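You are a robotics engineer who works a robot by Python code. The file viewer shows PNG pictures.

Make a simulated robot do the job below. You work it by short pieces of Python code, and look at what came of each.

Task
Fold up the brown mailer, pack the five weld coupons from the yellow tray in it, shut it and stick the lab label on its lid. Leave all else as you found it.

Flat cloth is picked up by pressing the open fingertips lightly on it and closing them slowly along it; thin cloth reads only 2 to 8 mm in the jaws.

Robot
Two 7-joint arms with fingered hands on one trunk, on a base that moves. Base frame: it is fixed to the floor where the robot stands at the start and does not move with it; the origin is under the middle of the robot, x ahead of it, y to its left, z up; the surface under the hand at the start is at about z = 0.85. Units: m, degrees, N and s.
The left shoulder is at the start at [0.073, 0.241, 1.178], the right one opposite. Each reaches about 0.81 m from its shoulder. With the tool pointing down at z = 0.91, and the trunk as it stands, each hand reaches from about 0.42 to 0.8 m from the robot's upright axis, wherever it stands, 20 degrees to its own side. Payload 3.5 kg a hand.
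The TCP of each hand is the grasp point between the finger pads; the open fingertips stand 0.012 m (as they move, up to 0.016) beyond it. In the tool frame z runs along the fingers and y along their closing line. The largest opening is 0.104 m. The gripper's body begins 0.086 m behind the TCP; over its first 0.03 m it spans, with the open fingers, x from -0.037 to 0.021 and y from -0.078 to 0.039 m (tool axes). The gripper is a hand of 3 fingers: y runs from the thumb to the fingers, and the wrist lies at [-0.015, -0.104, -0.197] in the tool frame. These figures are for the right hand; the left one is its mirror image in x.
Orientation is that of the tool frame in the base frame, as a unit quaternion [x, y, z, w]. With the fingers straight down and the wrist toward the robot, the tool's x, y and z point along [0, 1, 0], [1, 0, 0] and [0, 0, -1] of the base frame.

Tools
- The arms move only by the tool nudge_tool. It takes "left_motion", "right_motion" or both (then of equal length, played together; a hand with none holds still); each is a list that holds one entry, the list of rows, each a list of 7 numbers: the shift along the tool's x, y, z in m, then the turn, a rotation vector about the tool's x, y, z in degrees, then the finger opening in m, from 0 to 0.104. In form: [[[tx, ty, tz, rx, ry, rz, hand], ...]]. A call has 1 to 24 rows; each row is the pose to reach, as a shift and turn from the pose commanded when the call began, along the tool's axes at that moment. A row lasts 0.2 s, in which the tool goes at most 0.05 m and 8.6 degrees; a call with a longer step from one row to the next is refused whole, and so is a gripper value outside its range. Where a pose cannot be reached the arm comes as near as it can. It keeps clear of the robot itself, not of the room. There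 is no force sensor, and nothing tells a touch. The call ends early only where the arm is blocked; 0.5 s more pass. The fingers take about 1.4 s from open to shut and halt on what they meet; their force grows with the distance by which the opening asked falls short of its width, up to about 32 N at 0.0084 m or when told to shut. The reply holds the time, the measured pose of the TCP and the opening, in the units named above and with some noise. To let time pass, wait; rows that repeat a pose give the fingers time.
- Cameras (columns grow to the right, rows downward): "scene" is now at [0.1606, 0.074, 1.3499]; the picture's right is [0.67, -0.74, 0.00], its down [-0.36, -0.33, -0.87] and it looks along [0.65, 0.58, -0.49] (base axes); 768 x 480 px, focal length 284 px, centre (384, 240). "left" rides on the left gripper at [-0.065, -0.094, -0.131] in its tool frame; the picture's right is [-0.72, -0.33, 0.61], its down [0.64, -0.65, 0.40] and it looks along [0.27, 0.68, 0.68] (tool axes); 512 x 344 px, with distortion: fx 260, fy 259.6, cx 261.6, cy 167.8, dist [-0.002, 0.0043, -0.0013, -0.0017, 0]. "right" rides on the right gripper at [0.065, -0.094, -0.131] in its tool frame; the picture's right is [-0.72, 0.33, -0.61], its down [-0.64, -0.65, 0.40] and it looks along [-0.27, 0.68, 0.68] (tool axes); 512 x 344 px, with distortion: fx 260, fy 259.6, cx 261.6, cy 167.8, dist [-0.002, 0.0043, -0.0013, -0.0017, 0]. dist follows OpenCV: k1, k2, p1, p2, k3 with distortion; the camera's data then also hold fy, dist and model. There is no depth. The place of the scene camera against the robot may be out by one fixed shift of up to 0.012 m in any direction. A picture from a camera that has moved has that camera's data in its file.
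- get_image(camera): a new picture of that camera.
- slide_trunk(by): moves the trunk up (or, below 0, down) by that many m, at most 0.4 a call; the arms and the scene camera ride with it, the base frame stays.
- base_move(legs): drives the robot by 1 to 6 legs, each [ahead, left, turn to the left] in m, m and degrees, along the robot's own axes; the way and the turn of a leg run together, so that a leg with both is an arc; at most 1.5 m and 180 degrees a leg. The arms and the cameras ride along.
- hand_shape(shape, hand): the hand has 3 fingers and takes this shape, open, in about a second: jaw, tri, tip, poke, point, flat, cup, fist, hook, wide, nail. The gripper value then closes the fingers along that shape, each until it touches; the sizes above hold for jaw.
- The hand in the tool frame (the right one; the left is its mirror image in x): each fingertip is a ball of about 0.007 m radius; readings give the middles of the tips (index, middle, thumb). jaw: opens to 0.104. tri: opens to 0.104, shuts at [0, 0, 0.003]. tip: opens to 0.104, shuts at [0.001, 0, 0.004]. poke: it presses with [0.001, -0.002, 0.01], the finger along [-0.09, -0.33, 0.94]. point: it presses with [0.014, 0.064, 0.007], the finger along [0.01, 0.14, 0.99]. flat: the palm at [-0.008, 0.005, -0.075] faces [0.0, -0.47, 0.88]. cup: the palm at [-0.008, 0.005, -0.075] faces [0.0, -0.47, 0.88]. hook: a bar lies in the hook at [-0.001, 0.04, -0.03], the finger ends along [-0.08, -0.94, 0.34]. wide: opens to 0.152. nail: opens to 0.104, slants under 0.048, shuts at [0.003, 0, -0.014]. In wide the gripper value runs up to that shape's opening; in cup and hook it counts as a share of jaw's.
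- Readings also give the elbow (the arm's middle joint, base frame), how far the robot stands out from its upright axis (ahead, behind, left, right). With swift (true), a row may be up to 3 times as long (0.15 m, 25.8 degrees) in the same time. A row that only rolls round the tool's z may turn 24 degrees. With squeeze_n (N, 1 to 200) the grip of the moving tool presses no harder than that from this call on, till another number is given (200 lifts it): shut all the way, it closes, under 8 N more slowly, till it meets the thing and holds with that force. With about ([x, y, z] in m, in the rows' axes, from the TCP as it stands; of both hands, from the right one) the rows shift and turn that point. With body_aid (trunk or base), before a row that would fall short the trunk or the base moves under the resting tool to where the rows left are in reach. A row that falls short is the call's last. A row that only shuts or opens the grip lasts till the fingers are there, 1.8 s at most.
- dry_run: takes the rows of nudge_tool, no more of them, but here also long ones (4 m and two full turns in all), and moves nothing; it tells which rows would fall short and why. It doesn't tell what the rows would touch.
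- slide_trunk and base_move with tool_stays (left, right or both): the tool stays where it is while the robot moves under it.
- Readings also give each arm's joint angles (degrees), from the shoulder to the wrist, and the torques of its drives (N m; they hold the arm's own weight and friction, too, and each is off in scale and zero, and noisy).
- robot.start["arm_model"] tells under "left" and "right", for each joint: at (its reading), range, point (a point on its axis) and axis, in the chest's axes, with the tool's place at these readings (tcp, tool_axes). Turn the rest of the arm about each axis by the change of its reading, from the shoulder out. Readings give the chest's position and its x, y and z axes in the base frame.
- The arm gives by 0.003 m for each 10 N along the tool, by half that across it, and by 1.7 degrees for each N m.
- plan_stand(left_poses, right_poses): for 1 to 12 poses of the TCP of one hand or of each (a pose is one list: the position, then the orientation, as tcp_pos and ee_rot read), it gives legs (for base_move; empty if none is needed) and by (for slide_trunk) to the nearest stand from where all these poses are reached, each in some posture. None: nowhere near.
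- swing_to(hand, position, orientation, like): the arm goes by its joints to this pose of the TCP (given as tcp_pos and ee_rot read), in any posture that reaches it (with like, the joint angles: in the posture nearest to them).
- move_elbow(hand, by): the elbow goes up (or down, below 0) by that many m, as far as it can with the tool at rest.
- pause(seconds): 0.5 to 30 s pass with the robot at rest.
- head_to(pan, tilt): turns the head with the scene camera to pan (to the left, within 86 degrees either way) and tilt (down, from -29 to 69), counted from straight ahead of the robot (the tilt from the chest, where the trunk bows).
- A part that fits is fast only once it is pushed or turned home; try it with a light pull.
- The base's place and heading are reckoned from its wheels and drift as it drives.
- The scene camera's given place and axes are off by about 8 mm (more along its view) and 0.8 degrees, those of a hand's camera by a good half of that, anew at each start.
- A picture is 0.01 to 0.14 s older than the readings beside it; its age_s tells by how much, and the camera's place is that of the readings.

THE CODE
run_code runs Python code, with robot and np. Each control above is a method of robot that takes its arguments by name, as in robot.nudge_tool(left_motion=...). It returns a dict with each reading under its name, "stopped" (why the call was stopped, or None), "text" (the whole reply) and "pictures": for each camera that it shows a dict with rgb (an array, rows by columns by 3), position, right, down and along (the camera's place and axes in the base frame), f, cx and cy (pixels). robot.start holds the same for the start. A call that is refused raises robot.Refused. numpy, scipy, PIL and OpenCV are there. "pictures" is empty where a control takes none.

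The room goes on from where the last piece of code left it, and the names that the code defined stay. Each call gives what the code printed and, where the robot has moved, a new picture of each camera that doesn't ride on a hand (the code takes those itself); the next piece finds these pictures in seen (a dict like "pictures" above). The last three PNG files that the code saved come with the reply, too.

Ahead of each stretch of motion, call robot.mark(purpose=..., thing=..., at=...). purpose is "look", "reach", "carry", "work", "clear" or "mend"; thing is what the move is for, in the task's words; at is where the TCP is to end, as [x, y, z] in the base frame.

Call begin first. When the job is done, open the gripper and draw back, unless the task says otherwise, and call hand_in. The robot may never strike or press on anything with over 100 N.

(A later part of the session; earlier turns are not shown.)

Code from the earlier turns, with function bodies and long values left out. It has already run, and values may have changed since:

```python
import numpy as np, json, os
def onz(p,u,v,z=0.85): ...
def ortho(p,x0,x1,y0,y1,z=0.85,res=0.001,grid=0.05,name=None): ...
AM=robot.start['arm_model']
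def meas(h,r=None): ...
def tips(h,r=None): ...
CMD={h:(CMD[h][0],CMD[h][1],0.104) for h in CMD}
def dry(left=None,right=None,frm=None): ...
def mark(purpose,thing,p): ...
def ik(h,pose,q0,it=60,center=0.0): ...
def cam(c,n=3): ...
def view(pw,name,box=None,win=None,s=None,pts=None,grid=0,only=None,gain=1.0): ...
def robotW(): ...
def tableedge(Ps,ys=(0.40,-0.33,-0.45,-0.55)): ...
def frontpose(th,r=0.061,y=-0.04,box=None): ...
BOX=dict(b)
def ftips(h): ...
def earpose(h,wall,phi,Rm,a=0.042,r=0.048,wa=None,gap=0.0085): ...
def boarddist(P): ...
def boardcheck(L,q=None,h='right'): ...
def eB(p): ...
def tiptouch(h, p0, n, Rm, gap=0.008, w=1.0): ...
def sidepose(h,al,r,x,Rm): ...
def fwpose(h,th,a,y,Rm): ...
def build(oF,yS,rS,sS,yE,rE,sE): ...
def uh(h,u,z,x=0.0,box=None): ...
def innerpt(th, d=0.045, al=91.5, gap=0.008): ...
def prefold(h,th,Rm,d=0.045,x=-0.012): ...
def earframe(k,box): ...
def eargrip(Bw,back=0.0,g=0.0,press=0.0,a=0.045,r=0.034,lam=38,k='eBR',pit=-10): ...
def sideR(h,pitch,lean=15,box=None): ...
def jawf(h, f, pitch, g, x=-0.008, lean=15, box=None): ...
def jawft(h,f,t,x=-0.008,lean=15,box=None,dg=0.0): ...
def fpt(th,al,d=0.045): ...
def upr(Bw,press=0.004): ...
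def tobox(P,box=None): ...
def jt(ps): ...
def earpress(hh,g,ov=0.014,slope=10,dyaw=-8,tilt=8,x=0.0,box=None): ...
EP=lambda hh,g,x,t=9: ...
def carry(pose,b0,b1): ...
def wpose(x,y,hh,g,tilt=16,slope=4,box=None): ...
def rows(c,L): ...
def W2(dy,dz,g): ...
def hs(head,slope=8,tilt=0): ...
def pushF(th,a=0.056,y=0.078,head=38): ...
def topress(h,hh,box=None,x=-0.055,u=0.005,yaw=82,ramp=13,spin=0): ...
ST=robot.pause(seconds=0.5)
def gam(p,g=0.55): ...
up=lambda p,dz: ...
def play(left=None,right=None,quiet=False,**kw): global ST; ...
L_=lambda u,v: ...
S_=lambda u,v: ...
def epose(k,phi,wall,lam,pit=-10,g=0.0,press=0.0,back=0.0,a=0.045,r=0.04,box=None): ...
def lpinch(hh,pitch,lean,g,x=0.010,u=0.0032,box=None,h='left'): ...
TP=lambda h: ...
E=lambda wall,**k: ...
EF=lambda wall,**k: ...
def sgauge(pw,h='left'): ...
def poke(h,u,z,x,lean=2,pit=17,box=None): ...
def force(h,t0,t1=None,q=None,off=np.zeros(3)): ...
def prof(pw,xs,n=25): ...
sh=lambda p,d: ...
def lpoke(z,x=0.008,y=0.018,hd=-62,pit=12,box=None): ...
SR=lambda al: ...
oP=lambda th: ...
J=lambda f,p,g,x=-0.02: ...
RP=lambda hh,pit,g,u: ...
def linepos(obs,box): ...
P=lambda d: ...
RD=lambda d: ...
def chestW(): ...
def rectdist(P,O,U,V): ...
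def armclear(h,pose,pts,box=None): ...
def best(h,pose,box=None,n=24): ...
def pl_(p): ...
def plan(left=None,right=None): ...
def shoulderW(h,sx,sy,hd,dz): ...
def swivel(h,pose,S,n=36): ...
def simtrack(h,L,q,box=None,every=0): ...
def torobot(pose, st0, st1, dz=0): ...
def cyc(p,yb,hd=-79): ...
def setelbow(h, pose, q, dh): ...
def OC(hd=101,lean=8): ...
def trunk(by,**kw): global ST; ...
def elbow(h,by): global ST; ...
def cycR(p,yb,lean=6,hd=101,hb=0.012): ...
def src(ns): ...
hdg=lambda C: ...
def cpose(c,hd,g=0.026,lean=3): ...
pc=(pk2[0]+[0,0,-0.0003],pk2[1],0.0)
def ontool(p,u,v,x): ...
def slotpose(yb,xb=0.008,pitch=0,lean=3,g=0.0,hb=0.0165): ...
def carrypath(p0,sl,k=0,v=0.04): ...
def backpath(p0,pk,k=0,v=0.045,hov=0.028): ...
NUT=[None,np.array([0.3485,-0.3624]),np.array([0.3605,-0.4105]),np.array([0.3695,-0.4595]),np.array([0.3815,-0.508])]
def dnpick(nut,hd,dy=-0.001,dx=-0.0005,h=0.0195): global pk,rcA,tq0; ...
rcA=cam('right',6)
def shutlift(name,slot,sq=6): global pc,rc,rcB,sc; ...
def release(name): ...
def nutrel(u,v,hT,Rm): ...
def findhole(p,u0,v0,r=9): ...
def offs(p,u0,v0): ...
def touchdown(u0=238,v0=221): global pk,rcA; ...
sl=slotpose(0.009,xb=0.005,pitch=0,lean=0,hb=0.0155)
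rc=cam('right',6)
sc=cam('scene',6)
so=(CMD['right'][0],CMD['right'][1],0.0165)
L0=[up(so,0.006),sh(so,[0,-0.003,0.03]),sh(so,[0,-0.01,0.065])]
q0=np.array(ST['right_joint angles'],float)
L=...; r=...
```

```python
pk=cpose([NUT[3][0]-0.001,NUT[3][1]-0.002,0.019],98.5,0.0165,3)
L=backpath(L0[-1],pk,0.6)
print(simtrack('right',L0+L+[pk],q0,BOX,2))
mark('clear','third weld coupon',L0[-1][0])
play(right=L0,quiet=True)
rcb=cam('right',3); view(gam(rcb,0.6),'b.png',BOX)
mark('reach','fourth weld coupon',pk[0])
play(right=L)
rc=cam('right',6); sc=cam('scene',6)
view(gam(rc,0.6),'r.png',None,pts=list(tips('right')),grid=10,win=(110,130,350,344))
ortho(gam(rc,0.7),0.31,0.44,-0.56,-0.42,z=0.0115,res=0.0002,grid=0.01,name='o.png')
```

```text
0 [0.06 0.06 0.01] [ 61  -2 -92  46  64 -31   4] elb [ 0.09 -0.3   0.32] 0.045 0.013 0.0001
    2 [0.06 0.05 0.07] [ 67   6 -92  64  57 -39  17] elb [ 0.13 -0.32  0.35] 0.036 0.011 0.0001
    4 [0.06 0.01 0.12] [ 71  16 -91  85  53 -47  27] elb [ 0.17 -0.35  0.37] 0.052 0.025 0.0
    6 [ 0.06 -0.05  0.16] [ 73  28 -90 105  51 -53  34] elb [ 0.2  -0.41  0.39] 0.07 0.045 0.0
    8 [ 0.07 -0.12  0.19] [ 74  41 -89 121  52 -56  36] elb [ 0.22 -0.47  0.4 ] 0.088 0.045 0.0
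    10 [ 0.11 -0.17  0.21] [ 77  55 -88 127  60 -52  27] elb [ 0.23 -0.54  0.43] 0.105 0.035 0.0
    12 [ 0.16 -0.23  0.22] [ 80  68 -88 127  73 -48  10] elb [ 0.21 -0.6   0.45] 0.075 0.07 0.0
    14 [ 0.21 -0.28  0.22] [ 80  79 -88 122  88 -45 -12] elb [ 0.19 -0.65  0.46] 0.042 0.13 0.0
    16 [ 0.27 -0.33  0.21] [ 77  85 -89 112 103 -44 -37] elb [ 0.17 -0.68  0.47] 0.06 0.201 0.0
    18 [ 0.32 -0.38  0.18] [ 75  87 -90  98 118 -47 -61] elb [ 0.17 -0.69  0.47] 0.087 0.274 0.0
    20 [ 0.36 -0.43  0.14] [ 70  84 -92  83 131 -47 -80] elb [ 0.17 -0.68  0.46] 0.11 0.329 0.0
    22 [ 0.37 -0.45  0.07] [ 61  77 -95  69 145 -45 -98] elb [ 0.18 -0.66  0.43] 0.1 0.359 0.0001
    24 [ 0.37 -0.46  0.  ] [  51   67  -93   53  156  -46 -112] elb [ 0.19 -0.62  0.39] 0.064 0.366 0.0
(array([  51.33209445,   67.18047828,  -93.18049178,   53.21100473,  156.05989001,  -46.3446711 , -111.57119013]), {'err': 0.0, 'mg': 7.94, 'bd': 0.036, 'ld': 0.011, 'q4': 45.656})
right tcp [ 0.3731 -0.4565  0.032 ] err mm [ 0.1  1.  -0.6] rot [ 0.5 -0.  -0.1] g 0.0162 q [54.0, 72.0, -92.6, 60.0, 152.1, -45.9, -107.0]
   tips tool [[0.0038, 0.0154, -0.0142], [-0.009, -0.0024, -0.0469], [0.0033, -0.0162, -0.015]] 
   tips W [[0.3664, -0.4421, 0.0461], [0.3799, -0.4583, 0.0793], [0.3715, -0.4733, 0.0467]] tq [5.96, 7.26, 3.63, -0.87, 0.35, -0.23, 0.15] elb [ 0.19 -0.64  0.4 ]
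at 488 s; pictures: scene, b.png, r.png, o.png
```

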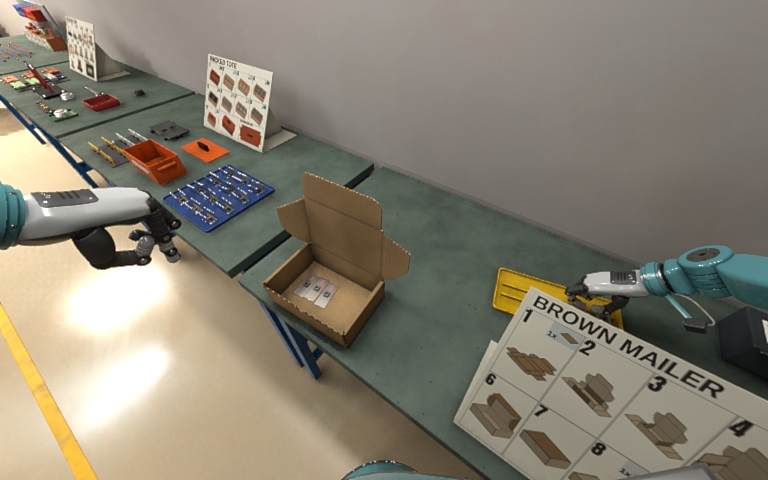

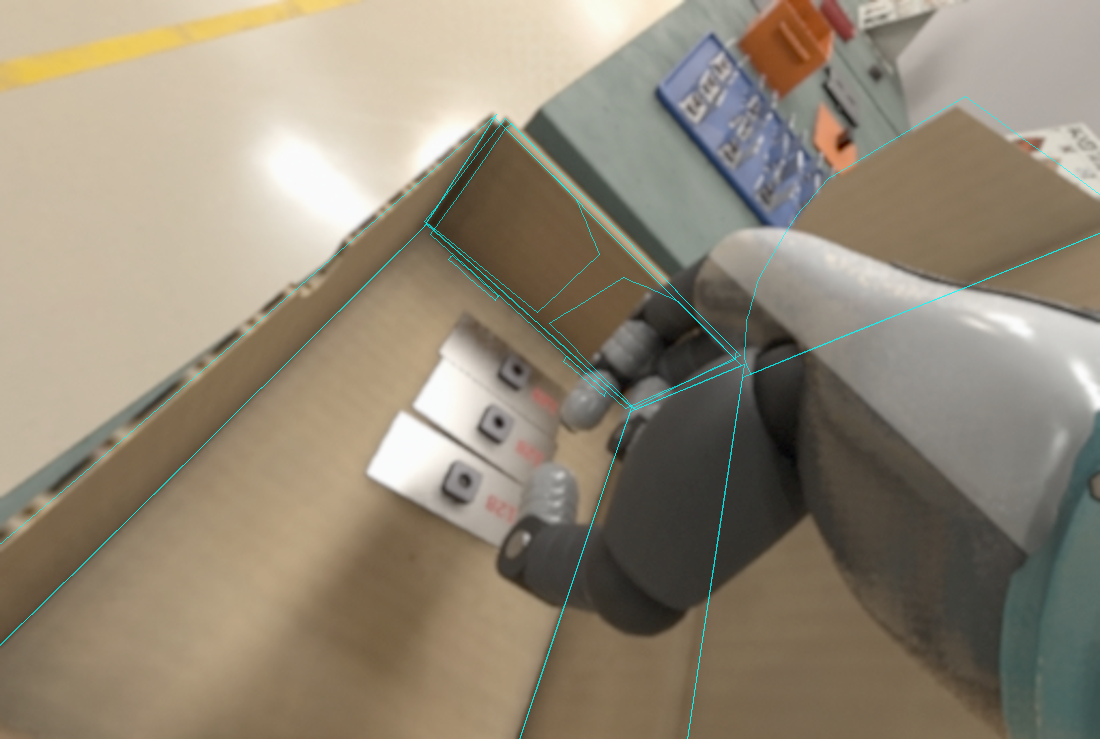

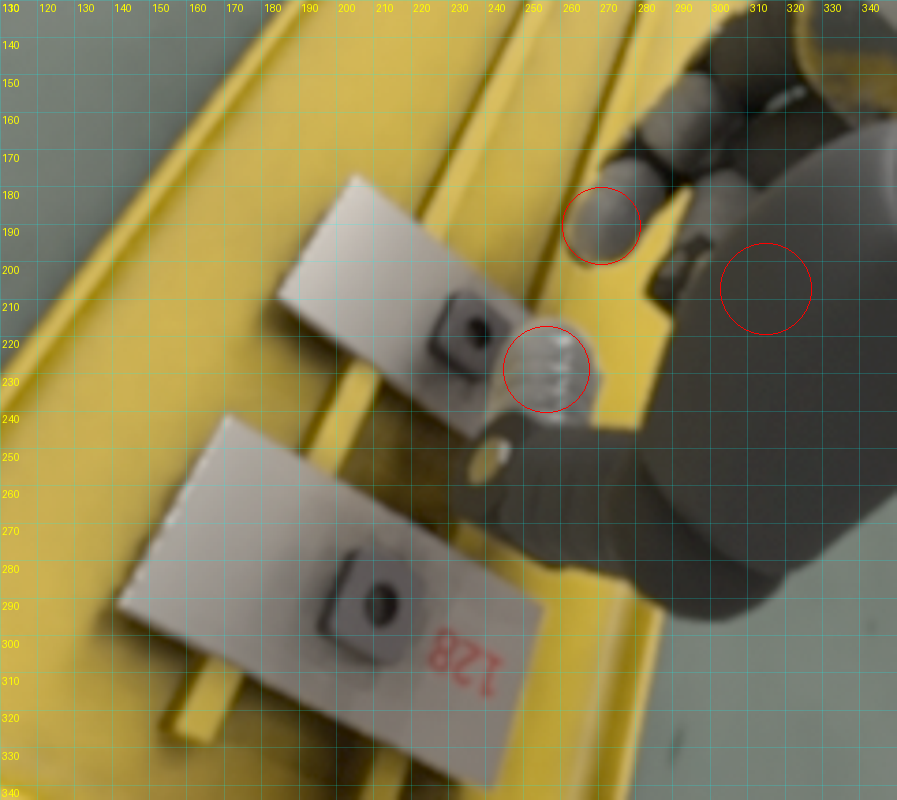

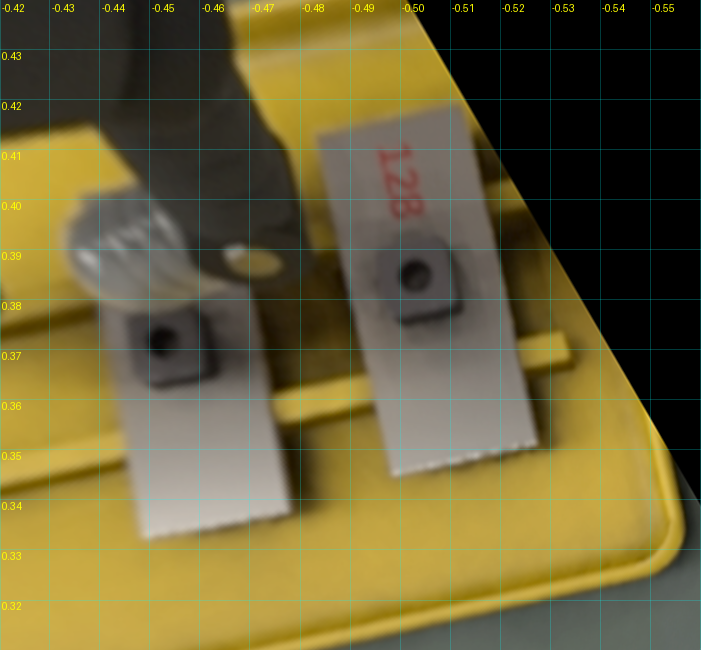

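```python
NUT[4]=onz(rc,*findhole(rc,212,292),0.0175)[:2]; print(NUT[4])
def touchdown(u0=238,v0=220):
    global pk,rcA
    e=offs(rc,u0,v0); pk=sh(pk,e+[-0.002,-0.0015,0])
    play(right=[up(pk,d) for d in (0.019,0.011,0.006)],quiet=True)
    rcA=cam('right',5); e=offs(rcA,258,211); pk=sh(pk,0.7*np.clip(e+[-0.0015,-0.0018,0],-0.003,0.003))
    play(right=[up(pk,d) for d in (0.004,0.0015,0)])
    rcA=cam('right',5); e=offs(rcA,263,209); view(gam(rcA,0.6),'a.png',None,pts=list(tips('right')),grid=10,win=(190,140,330,310))
    return e
e=touchdown()
```

```text
[ 0.3826395  -0.50492873]
hole 239.2 218.6 move hand by mm [0.1 0.5]
hole 261.4 212.4 move hand by mm [2. 1.]
right tcp [ 0.3715 -0.4575  0.0054] err mm [0.  1.6 0.8] rot [ 0.4 -0.  -0.2] g 0.0173 q [42.2, 67.3, -77.9, 53.7, 147.0, -47.9, -107.8]
   tips tool [[0.0037, 0.0148, -0.0143], [-0.009, -0.0024, -0.0469], [0.0033, -0.0162, -0.015]] 
   tips W [[0.3649, -0.4436, 0.0196], [0.3783, -0.4592, 0.0527], [0.3697, -0.4742, 0.0201]] tq [4.28, 7.84, 2.43, -0.45, 0.14, 0.03, 0.02] elb [ 0.18 -0.63  0.37]
hole 264.3 212.4 move hand by mm [ 1.3 -1.8]
at 490 s; pictures: scene, a.png
```

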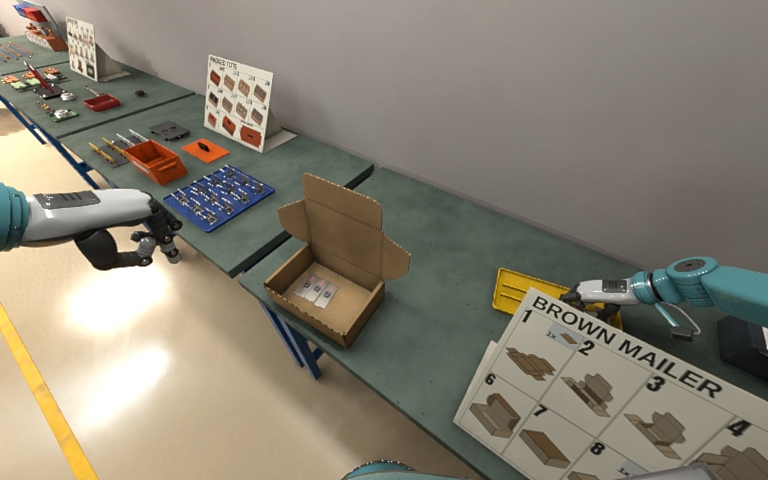

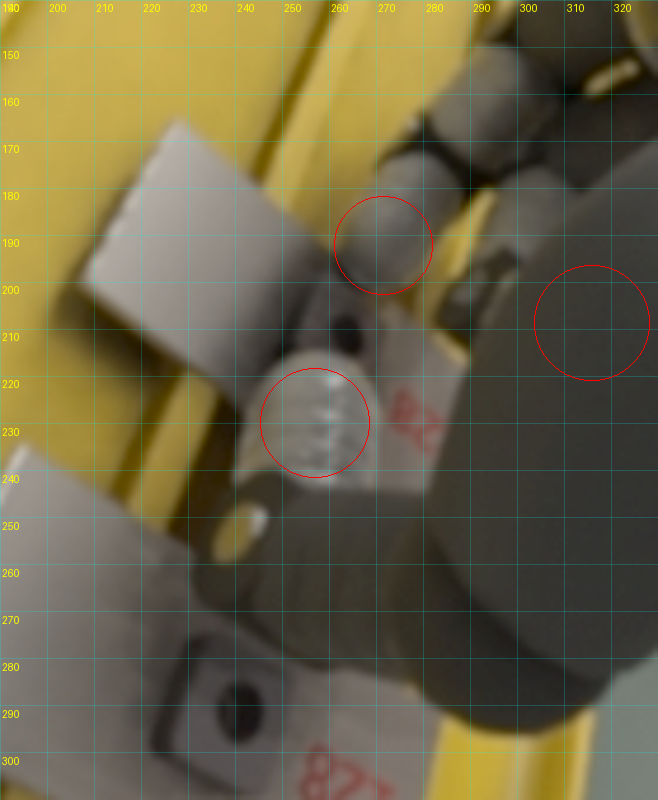

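```python
def shutlift(name,slot,sq=6,shift=(0,0,0)):
    global pc,rc,sc,rcB,pk
    pk=sh(pk,shift)
    pc=(pk[0]+[0,0,-0.0003],pk[1],0.0)
    play(right=([up(pk,0.002)] if any(shift) else [])+[pc]*5,squeeze_n=sq,quiet=True); T=tips('right'); print('g',meas('right')[2],np.round(T[[0,2]],4).tolist(),np.linalg.norm(T[0]-T[2]))
    rcB=cam('right',3); view(gam(rcB,0.6),'r0.png',None,pts=list(T),grid=10,win=(190,140,330,310))
    if not 0.005<meas('right')[2]<0.0135: print('grip doubtful'); return False
    mark('carry',name,slot[0])
    play(right=[up(pc,d) for d in (0.002,0.004,0.007,0.012,0.02,0.03)])
    rc=cam('right',4); view(gam(rc,0.6),'r.png',None,pts=list(tips('right')),grid=10,win=(150,130,350,344))
    return meas('right')[2]>0.005
print([np.round(tobox(onz(rcb,*findhole(rcb,u/1100*512,v/1100*512,4),0.011)),4) for u,v in [(517,371),(497,423),(464,481)]])
sl=slotpose(-0.0235,xb=0.005,pitch=0,lean=0,hb=0.0165)
ok=shutlift('fourth weld coupon',sl,shift=(0,-0.0013,0)); print(ok)
```

```text
[array([0.0012, 0.0746, 0.011 ]), array([0.0055, 0.0436, 0.011 ]), array([0.005 , 0.0119, 0.011 ])]
g 0.0108 [[0.3663, -0.4486, 0.0203], [0.3698, -0.4735, 0.0214]] 0.025133841727837766
right tcp [ 0.3722 -0.4596  0.0341] err mm [ 0.8  0.7 -0.2] rot [ 0.3 -0.1 -0.1] g 0.0098 q [43.9, 72.3, -77.7, 60.8, 144.1, -47.2, -103.2]
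   tips tool [[0.0031, 0.0108, -0.0134], [-0.0092, -0.0032, -0.058], [0.0026, -0.0133, -0.0153]] 
   tips W [[0.3668, -0.4496, 0.0474], [0.3786, -0.4622, 0.0925], [0.3708, -0.4734, 0.0492]] tq [5.4, 8.58, 4.91, -0.75, 0.55, -0.4, 0.11] elb [ 0.18 -0.65  0.4 ]
True
at 494 s; pictures: scene, r0.png, r.png
```

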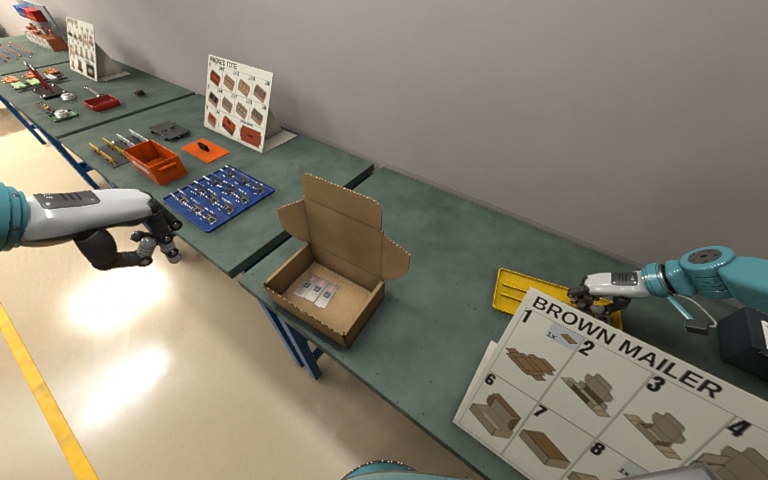

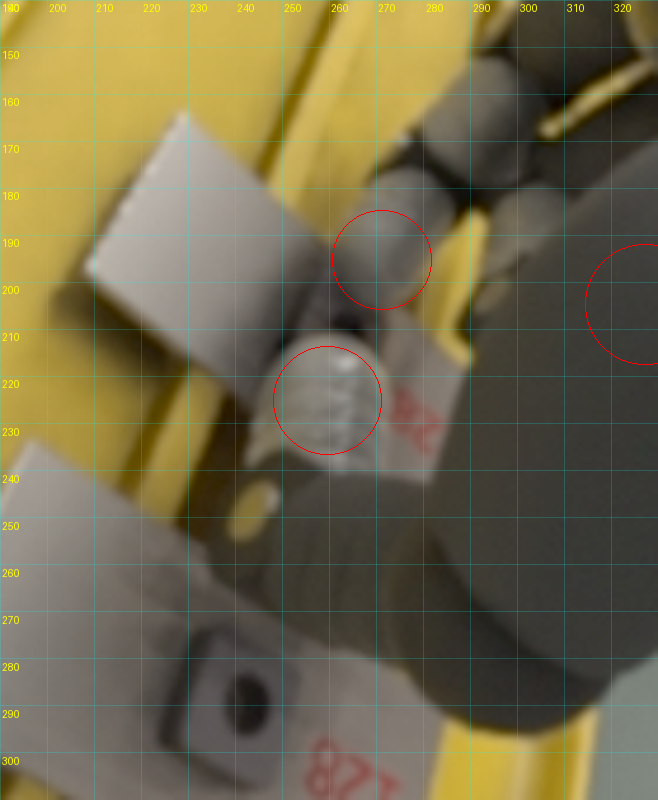

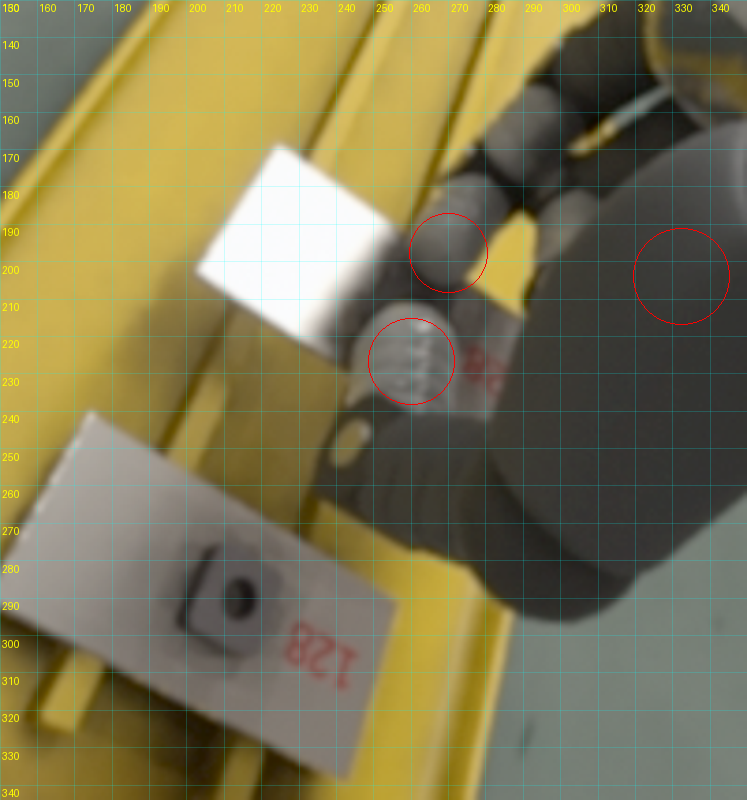

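```python
q0=np.array(ST['right_joint angles'],float)
L=carrypath(CMD['right'],sl,0.6)+[up(sl,d) for d in (0.018,0.009,0.003,0)]
print(len(L),simtrack('right',L,q0,BOX,2))
for dh in (0.02,0.04):
    q1=setelbow('right',L[3],simtrack('right',L[:4],q0,BOX)[0],dh); print(dh,np.round(q1),simtrack('right',L[4:],q1,BOX))
s5=slotpose(-0.055,xb=0.005,pitch=-8,lean=0,hb=0.0175)
L5=carrypath(CMD['right'],s5,0.6)+[up(s5,d) for d in (0.018,0.009,0.003,0)]
for dh in (0.001,0.02,0.04):
    q1=setelbow('right',L5[3],simtrack('right',L5[:4],q0,BOX)[0],dh); print('c5',dh,np.round(q1),simtrack('right',L5[4:],q1,BOX))
```

```text
0 [ 0.37 -0.45  0.07] [ 48  78 -79  70 139 -47 -96] elb [ 0.18 -0.66  0.42] 0.093 0.36 0.0001
    2 [ 0.36 -0.43  0.14] [ 56  84 -78  84 129 -48 -79] elb [ 0.17 -0.68  0.45] 0.108 0.331 0.0
    4 [ 0.33 -0.39  0.18] [ 61  87 -76  97 118 -48 -62] elb [ 0.17 -0.69  0.47] 0.089 0.282 0.0
    6 [ 0.28 -0.34  0.2 ] [ 63  86 -75 110 106 -45 -42] elb [ 0.17 -0.69  0.46] 0.063 0.217 0.0
    8 [ 0.23 -0.3   0.22] [ 66  82 -74 120  92 -47 -20] elb [ 0.18 -0.67  0.46] 0.045 0.155 0.0
    10 [ 0.18 -0.25  0.23] [ 68  73 -74 126  79 -51   0] elb [ 0.2  -0.63  0.44] 0.056 0.097 0.0
    12 [ 0.13 -0.2   0.22] [ 68  61 -76 128  65 -55  17] elb [ 0.22 -0.58  0.42] 0.091 0.047 0.0
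    14 [ 0.09 -0.15  0.2 ] [ 67  48 -78 125  54 -60  28] elb [ 0.22 -0.51  0.39] 0.081 0.036 0.0
    16 [ 0.06 -0.09  0.17] [ 66  36 -80 116  49 -61  31] elb [ 0.21 -0.45  0.37] 0.056 0.048 0.0
    18 [ 0.06 -0.04  0.14] [ 65  25 -82 100  48 -56  28] elb [ 0.19 -0.4   0.35] 0.035 0.041 0.0
    20 [0.06 0.   0.1 ] [ 63  17 -84  84  48 -49  22] elb [ 0.16 -0.37  0.33] 0.017 0.016 0.0
    22 [0.07 0.02 0.03] [ 58  10 -86  67  50 -39  15] elb [ 0.13 -0.34  0.31] 0.006 0.013 0.0001
    24 [0.07 0.03 0.01] [ 57   7 -86  61  51 -36  12] elb [ 0.12 -0.34  0.31] 0.008 0.013 0.0
    26 [0.07 0.03 0.  ] [ 56   6 -87  59  52 -35  11] elb [ 0.11 -0.34  0.3 ] 0.01 0.013 0.0
27 (array([ 56.37315926,   6.31897647, -86.73668376,  58.83896515,  51.68410354, -34.59449294,  10.73278595]), {'err': 0.0, 'mg': 16.111, 'bd': 0.006, 'ld': 0.013, 'q4': 58.839})
0.02 [ 116.   85. -138.   90.  131.  -45.  -75.] (array([  76.54697447,   -0.16866069, -128.60579047,   58.84954619,   64.51760284,  -14.5754089 ,   39.92198939]), {'err': 0.0, 'mg': 8.371, 'bd': 0.042, 'ld': 0.009, 'q4': 58.85})
0.04 [ 116.   85. -138.   90.  131.  -45.  -75.] (array([  76.54697447,   -0.16866069, -128.60579047,   58.84954619,   64.51760284,  -14.5754089 ,   39.92198939]), {'err': 0.0, 'mg': 8.371, 'bd': 0.042, 'ld': 0.009, 'q4': 58.85})
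c5 0.001 [ 63.  86. -81.  90. 124. -48. -71.] (array([ 59.37329137,   8.77486146, -90.44365685,  63.94813885,  54.81625968, -42.8834722 ,  13.52068235]), {'err': 0.0, 'mg': 16.112, 'bd': 0.009, 'ld': 0.012, 'q4': 63.948})
c5 0.02 [ 116.   85. -138.   90.  131.  -45.  -75.] (array([  78.76576889,    2.017407  , -127.76212894,   63.94894136,   74.39812367,  -22.72903954,   30.96469429]), {'err': 0.0, 'mg': 8.371, 'bd': 0.042, 'ld': 0.008, 'q4': 63.949})
c5 0.04 [ 116.   85. -138.   90.  131.  -45.  -75.] (array([  78.76576889,    2.017407  , -127.76212894,   63.94894136,   74.39812367,  -22.72903954,   30.96469429]), {'err': 0.0, 'mg': 8.371, 'bd': 0.042, 'ld': 0.008, 'q4': 63.949})
at 494 s; pictures: none, as the robot has not moved
```

```python
play(right=L[:18])
q0=np.array(ST['right_joint angles'],float); q,o=simtrack('right',L[18:],q0,BOX); print(o)
if o['bd']<0.025:
    elbow('right',0.03); q0=np.array(ST['right_joint angles'],float); q,o=simtrack('right',L[18:],q0,BOX); print(o)
if o['bd']>=0.02 and meas('right')[2]>0.004:
    play(right=L[18:])
rc=cam('right',6); sc=cam('scene',6)
view(gam(rc,0.6),'r.png',None,pts=list(tips('right')),grid=10,win=(150,100,350,320))
view(gam(sc,0.6),'s.png',BOX,win=(240,150,560,400),pts=list(tips('right')))
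```

```text
right tcp [ 0.0603 -0.0681  0.1584] err mm [-0.1 -1.8 -0.1] rot [ 0.2  0.1 -0.1] g 0.0088 q [63.3, 30.5, -78.6, 108.8, 48.0, -60.3, 28.6]
   tips tool [[0.0029, 0.0102, -0.0137], [-0.0089, -0.0025, -0.059], [0.0029, -0.0136, -0.014]] 
   tips W [[0.0567, -0.0581, 0.1721], [0.0694, -0.0702, 0.2174], [0.0583, -0.0819, 0.1723]] tq [8.52, 0.29, 6.33, 3.46, -0.16, 0.72, 0.09] elb [ 0.19 -0.43  0.35]
{'err': 0.0, 'mg': 29.655, 'bd': 0.001, 'ld': 0.013, 'q4': 59.836}
elbow None [71.0, 31.2, -88.4, 108.5, 49.1, -54.2, 34.5] [ 0.203 -0.424  0.38 ]
{'err': 0.0, 'mg': 29.291, 'bd': 0.016, 'ld': 0.012, 'q4': 58.46}
at 499 s; pictures: scene, r.png, s.png
```

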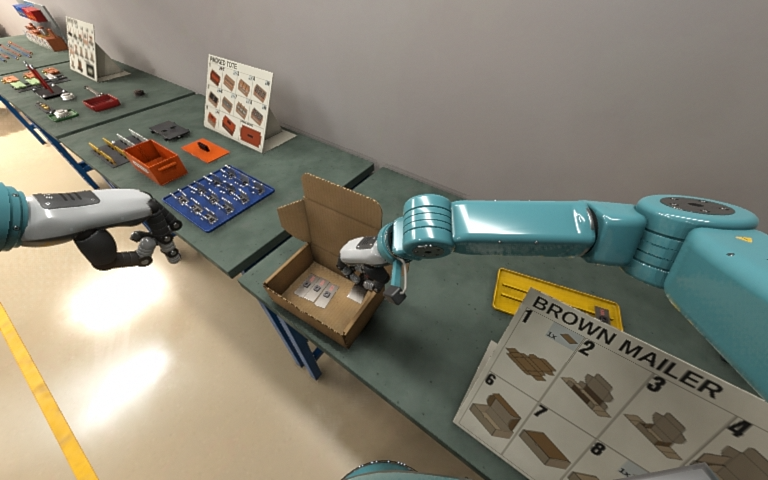

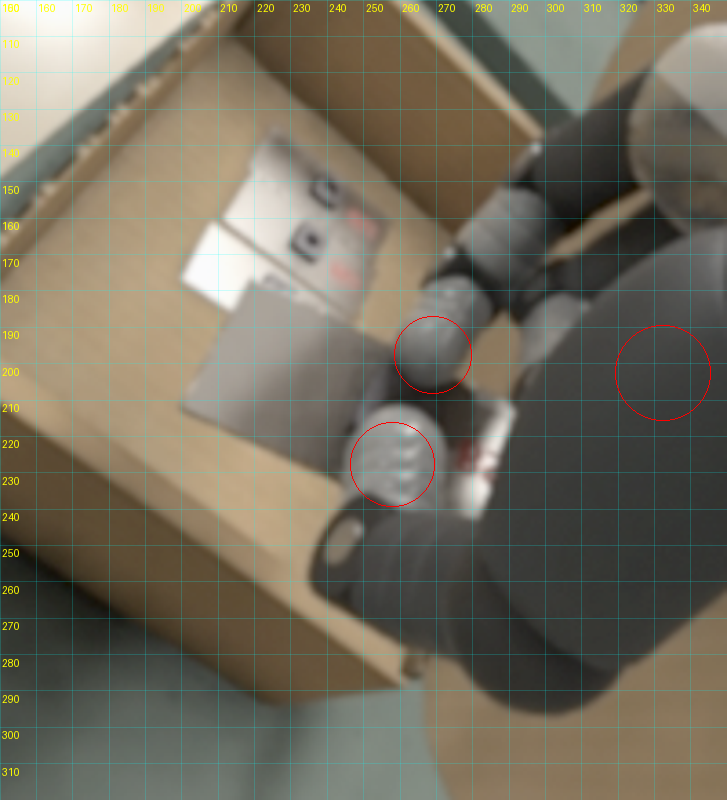

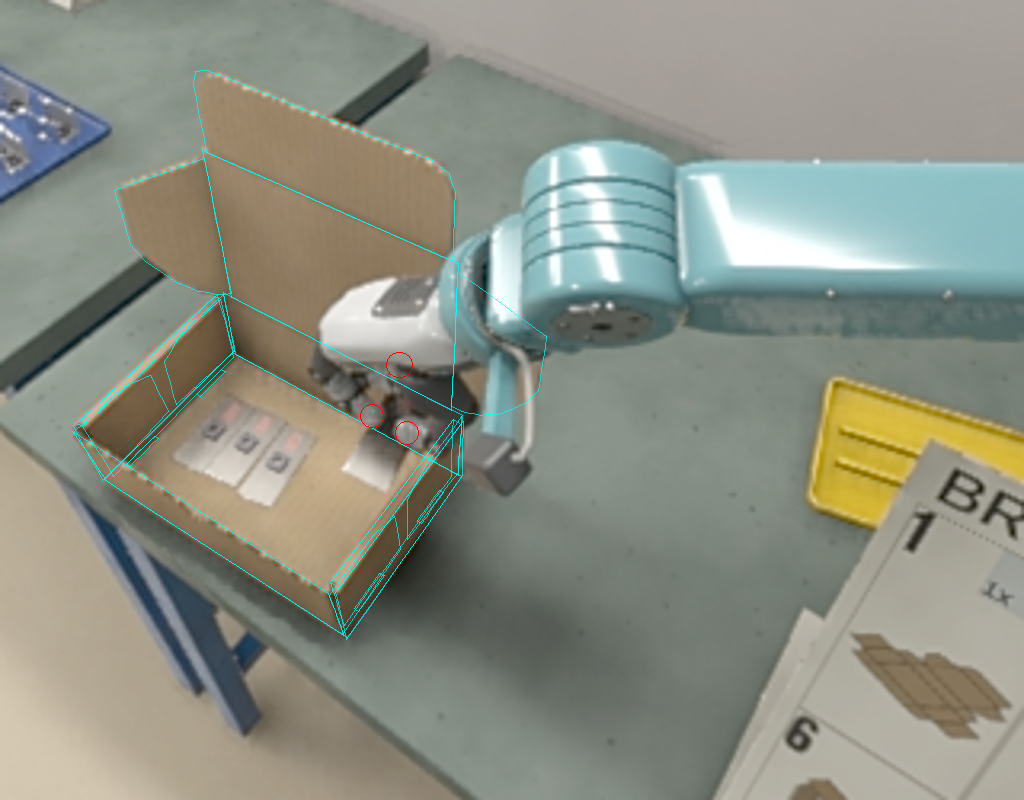

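```python
elbow('right',0.045); q0=np.array(ST['right_joint angles'],float); q,o=simtrack('right',L[18:],q0,BOX,2); print(o)
if o['bd']>=0.025 and meas('right')[2]>0.004:
    play(right=L[18:])
rc=cam('right',6); sc=cam('scene',6)
view(gam(rc,0.6),'r.png',None,pts=list(tips('right')),grid=10,win=(150,100,350,320))
view(gam(sc,0.6),'s.png',BOX,win=(240,150,560,400),pts=list(tips('right')))
```

```text
elbow None [82.6, 30.4, -102.1, 108.7, 50.4, -46.2, 43.4] [ 0.215 -0.407  0.425]
    0 [ 0.06 -0.04  0.14] [  81   25 -103  100   52  -44   41] elb [ 0.2  -0.38  0.42] 0.089 0.041 0.0
    2 [0.06 0.   0.1 ] [  77   16 -104   84   54  -38   35] elb [ 0.17 -0.35  0.39] 0.073 0.015 0.0
    4 [0.07 0.02 0.03] [  71    9 -107   67   57  -29   28] elb [ 0.14 -0.32  0.36] 0.043 0.009 0.0001
    6 [0.07 0.03 0.01] [  68    6 -108   61   59  -26   25] elb [ 0.13 -0.32  0.35] 0.037 0.01 0.0
    8 [0.07 0.03 0.  ] [  67    5 -108   59   60  -25   24] elb [ 0.12 -0.32  0.34] 0.035 0.011 0.0001
{'err': 0.0, 'mg': 28.296, 'bd': 0.035, 'ld': 0.009, 'q4': 59.227}
right tcp [0.0656 0.0257 0.0028] err mm [-0.3  0.   0.8] rot [ 0.3  0.2 -0.1] g 0.0091 q [66.7, 5.5, -106.7, 59.1, 60.1, -25.4, 22.7]
   tips tool [[0.0031, 0.0108, -0.0141], [-0.0089, -0.0025, -0.059], [0.0026, -0.0137, -0.0152]] 
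   tips W [[0.0618, 0.0362, 0.017], [0.0749, 0.0236, 0.0618], [0.064, 0.0118, 0.0179]] tq [10.36, -2.05, 4.08, 1.05, 0.02, 0.77, 0.12] elb [ 0.13 -0.32  0.34]
at 502 s; pictures: scene, r.png, s.png
```

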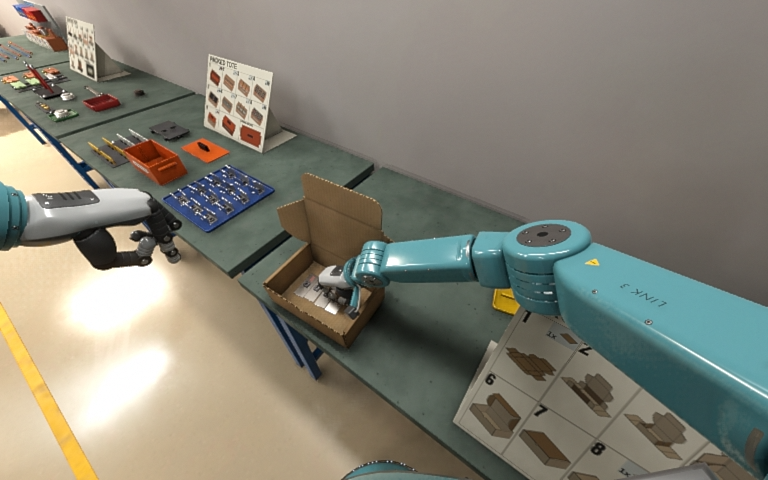

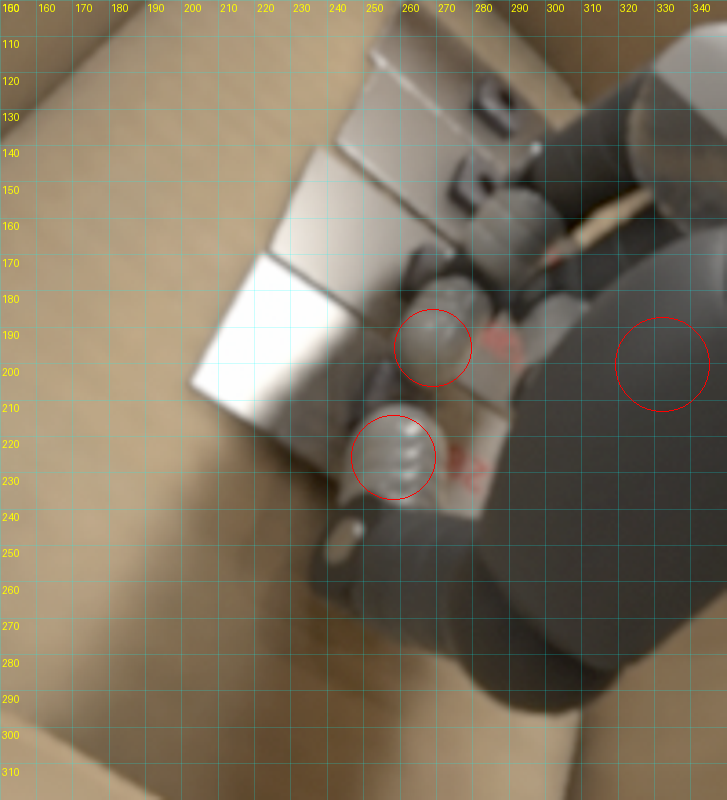

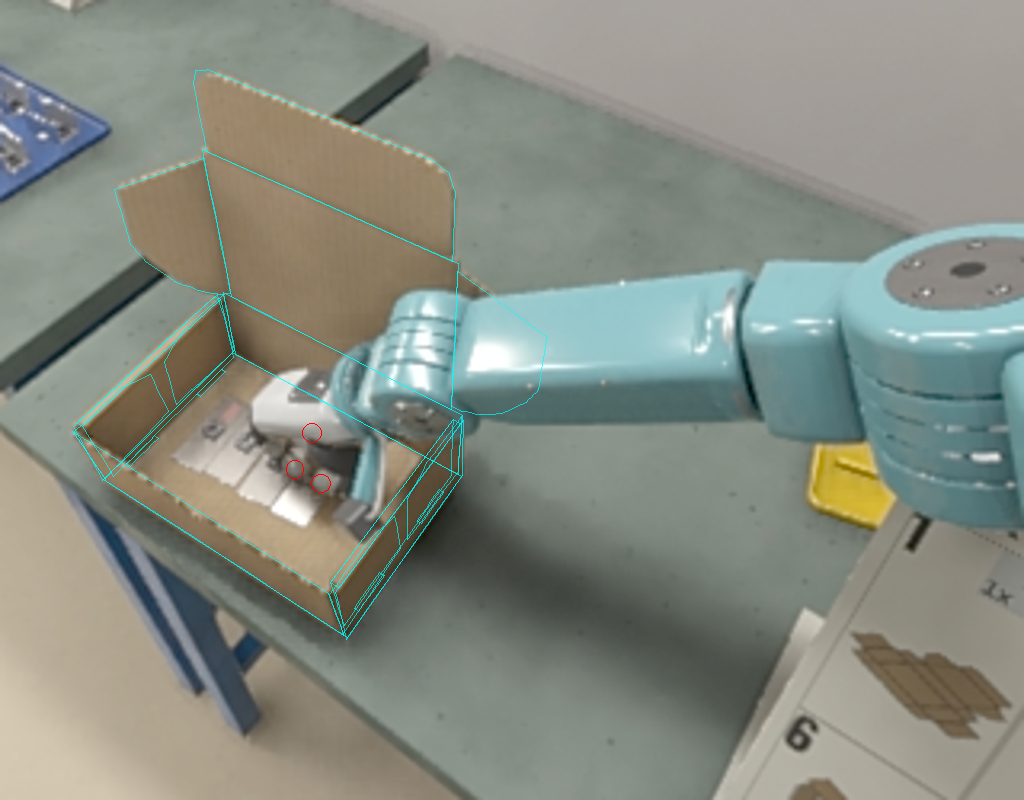

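```python
L0=release('fourth weld coupon'); q0=np.array(ST['right_joint angles'],float)
pk=cpose([NUT[4][0]-0.002,NUT[4][1]-0.003,0.019],99,0.0165,3)
L=backpath(L0[-1],pk,0.6)
q,o=simtrack('right',L0+L+[pk],q0,BOX,3); print(o)
r=dry(right=L0+L+[pk])
if 'every row' in r['text'] and o['bd']>0.025:
    play(right=L0,quiet=True)
    rcb=cam('right',3); view(gam(rcb,0.6),'b.png',BOX)
    mark('reach','fifth weld coupon',pk[0])
    play(right=L[:-4])
    q,o=simtrack('right',L[-4:]+[pk],np.array(ST['right_joint angles'],float),BOX,1); print(o)
    if o['bd']>0.03: play(right=L[-4:])
    rc=cam('right',6); sc=cam('scene',6)
    view(gam(rc,0.6),'r.png',None,pts=list(tips('right')),grid=10,win=(110,130,350,344))
```

```text
0 [0.07 0.03 0.  ] [  67    5 -107   59   59  -26   23] elb [ 0.12 -0.32  0.34] 0.032 0.011 0.0
    3 [0.07 0.02 0.03] [  70    9 -106   67   57  -30   28] elb [ 0.14 -0.32  0.36] 0.041 0.009 0.0001
    6 [ 0.06 -0.02  0.12] [  79   21 -102   94   52  -42   39] elb [ 0.19 -0.37  0.41] 0.081 0.031 0.0
    9 [ 0.07 -0.12  0.19] [  85   41 -102  121   52  -49   43] elb [ 0.23 -0.46  0.44] 0.103 0.045 0.0
    12 [ 0.13 -0.2   0.22] [  93   61 -105  128   66  -44   23] elb [ 0.23 -0.57  0.47] 0.091 0.047 0.0
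    15 [ 0.21 -0.28  0.22] [  97   80 -107  124   89  -42  -12] elb [ 0.19 -0.66  0.48] 0.038 0.133 0.0
    18 [ 0.28 -0.37  0.2 ] [  95   90 -107  108  111  -46  -49] elb [ 0.16 -0.7   0.47] 0.068 0.244 0.0
    21 [ 0.36 -0.46  0.17] [  91   89 -111   85  131  -52  -81] elb [ 0.16 -0.7   0.47] 0.113 0.352 0.0
    24 [ 0.38 -0.5   0.07] [  76   78 -118   62  160  -50 -112] elb [ 0.19 -0.66  0.44] 0.11 0.405 0.0001
    26 [ 0.38 -0.51  0.  ] [  50   67  -97   43  164  -55 -120] elb [ 0.19 -0.62  0.38] 0.062 0.413 0.0002
{'err': 0.0, 'mg': 0.0, 'bd': 0.032, 'ld': 0.009, 'q4': 43.178}
every row is in reach
right fingertips at the last pose, as now bent (base frame): [[0.697, 0.259, 0.868], [0.712, 0.253, 0.913], [0.711, 0.239, 0.869]]
right tcp [ 0.3569 -0.4555  0.1679] err mm [ 0.8 -0.2  0.6] rot [0.3 0.2 0. ] g 0.0167 q [84.4, 89.3, -103.8, 85.1, 131.4, -52.3, -81.4]
   tips tool [[0.0031, 0.0163, -0.0139], [-0.0091, -0.0047, -0.0475], [0.0037, -0.0162, -0.0151]] 
   tips W [[0.3507, -0.44, 0.1817], [0.3644, -0.4593, 0.2158], [0.3551, -0.4722, 0.1827]] tq [4.87, 2.29, 5.89, -0.22, 0.39, 0.16, 0.2] elb [ 0.16 -0.7   0.47]
    0 [ 0.37 -0.47  0.14] [  81   87 -106   78  138  -52  -91] elb [ 0.17 -0.69  0.46] 0.121 0.376 0.0
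    1 [ 0.38 -0.49  0.11] [  77   83 -109   70  147  -51 -101] elb [ 0.18 -0.68  0.45] 0.122 0.393 0.0001
    2 [ 0.38 -0.5   0.07] [  70   78 -110   62  157  -51 -110] elb [ 0.18 -0.66  0.44] 0.107 0.405 0.0001
    3 [ 0.38 -0.51  0.03] [  59   72 -105   51  164  -52 -118] elb [ 0.19 -0.64  0.41] 0.085 0.412 0.0002
    4 [ 0.38 -0.51  0.  ] [  50   67  -97   43  164  -55 -120] elb [ 0.19 -0.62  0.38] 0.062 0.413 0.0002
{'err': 0.0, 'mg': 0.0, 'bd': 0.062, 'ld': 0.376, 'q4': 42.763}
right tcp [ 0.3836 -0.5059  0.0305] err mm [ 0.1 -0.1 -2.1] rot [ 0.3  0.2 -0.1] g 0.0167 q [55.0, 71.5, -98.9, 50.1, 161.5, -53.4, -117.0]
   tips tool [[0.0031, 0.0163, -0.0139], [-0.0091, -0.0047, -0.0475], [0.0037, -0.0162, -0.0151]] 
   tips W [[0.3774, -0.4905, 0.0443], [0.3911, -0.5097, 0.0784], [0.3818, -0.5227, 0.0453]] tq [5.24, 7.76, 2.68, -1.67, 0.38, -0.3, 0.15] elb [ 0.19 -0.64  0.4 ]
at 509 s; pictures: scene, b.png, r.png
```

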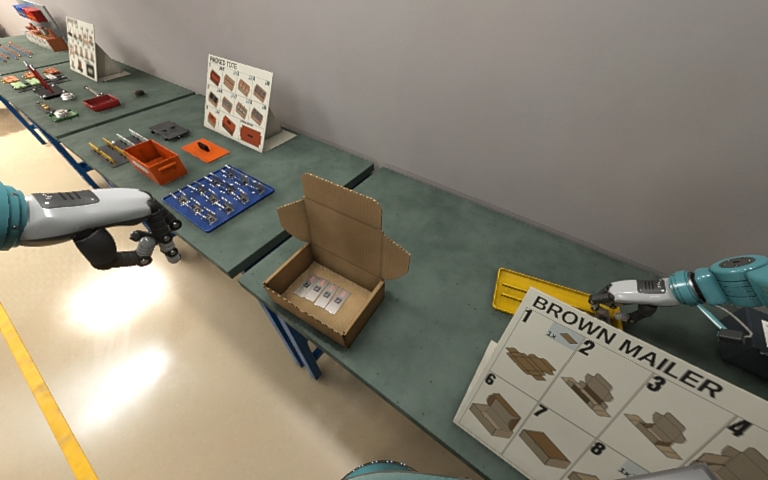

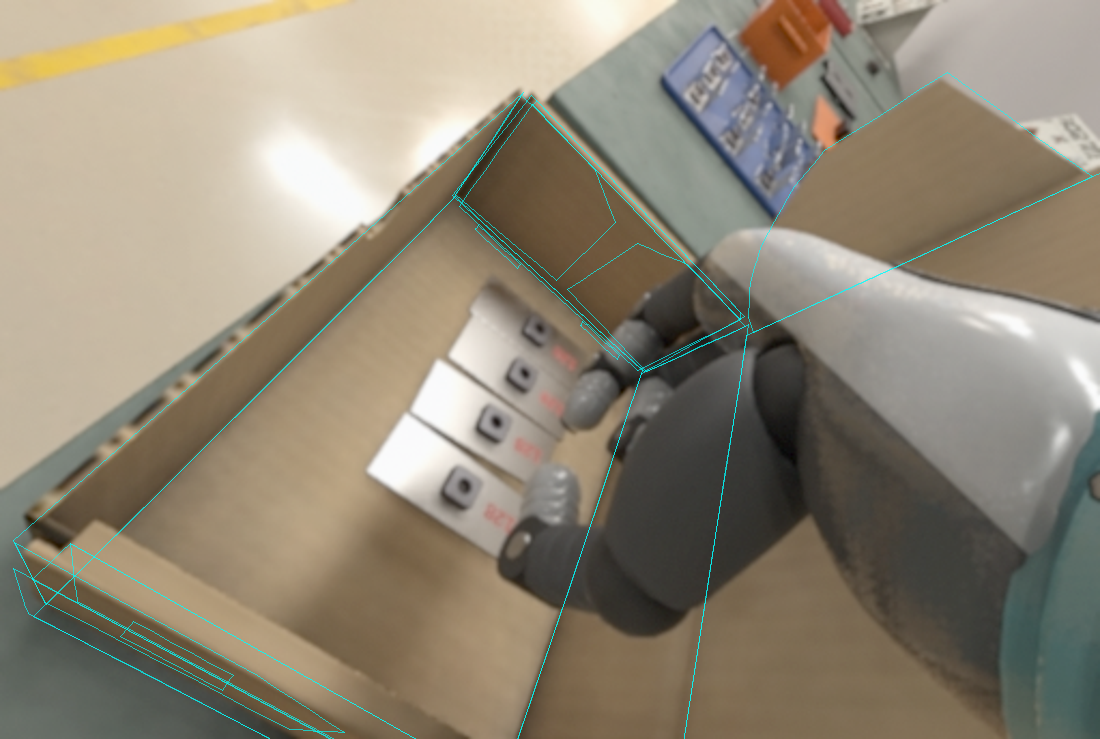

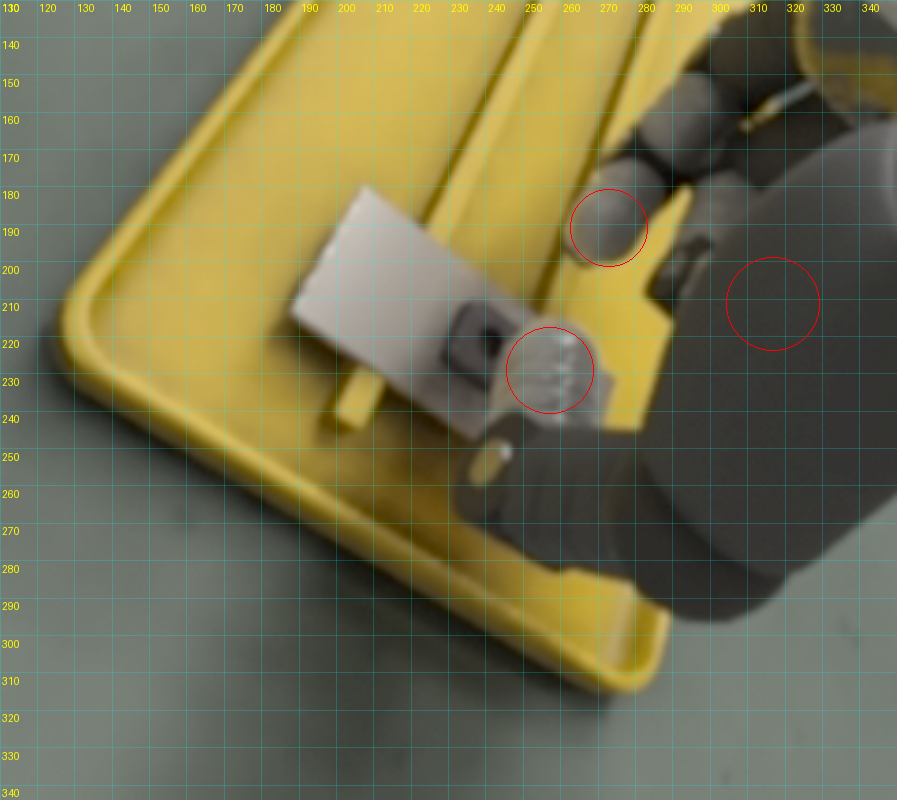

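```python
def touchdown(u0=240,v0=221):
    global pk,rcA
    e=offs(rc,u0,v0); pk=sh(pk,e+[-0.002,-0.002,0])
    play(right=[up(pk,d) for d in (0.019,0.011,0.006)],quiet=True)
    rcA=cam('right',5); e=offs(rcA,259,211); pk=sh(pk,0.7*np.clip(e+[-0.002,-0.0025,0],-0.003,0.003))
    play(right=[up(pk,d) for d in (0.004,0.0015,0)])
    rcA=cam('right',5); e=offs(rcA,263,209); view(gam(rcA,0.6),'a.png',None,pts=list(tips('right')),grid=10,win=(190,140,330,310))
    return e
e=touchdown()
```

```text
hole 242.2 220.5 move hand by mm [2.  0.1]
hole 262.9 212.2 move hand by mm [2.2 0.8]
right tcp [ 0.384  -0.5078  0.0065] err mm [0.4 1.1 1.9] rot [ 0.1  0.2 -0.2] g 0.0174 q [44.3, 66.7, -85.2, 42.1, 157.1, -56.2, -118.1]
   tips tool [[0.0029, 0.0151, -0.0144], [-0.0091, -0.0047, -0.0475], [0.0037, -0.0162, -0.0151]] 
   tips W [[0.3782, -0.4935, 0.0208], [0.3915, -0.5116, 0.0544], [0.3821, -0.5245, 0.0214]] tq [3.75, 7.65, 1.65, -2.1, 0.08, -0.03, -0.04] elb [ 0.18 -0.63  0.37]
hole 266.3 211.9 move hand by mm [2.7 0.6]
at 511 s; pictures: scene, a.png
```

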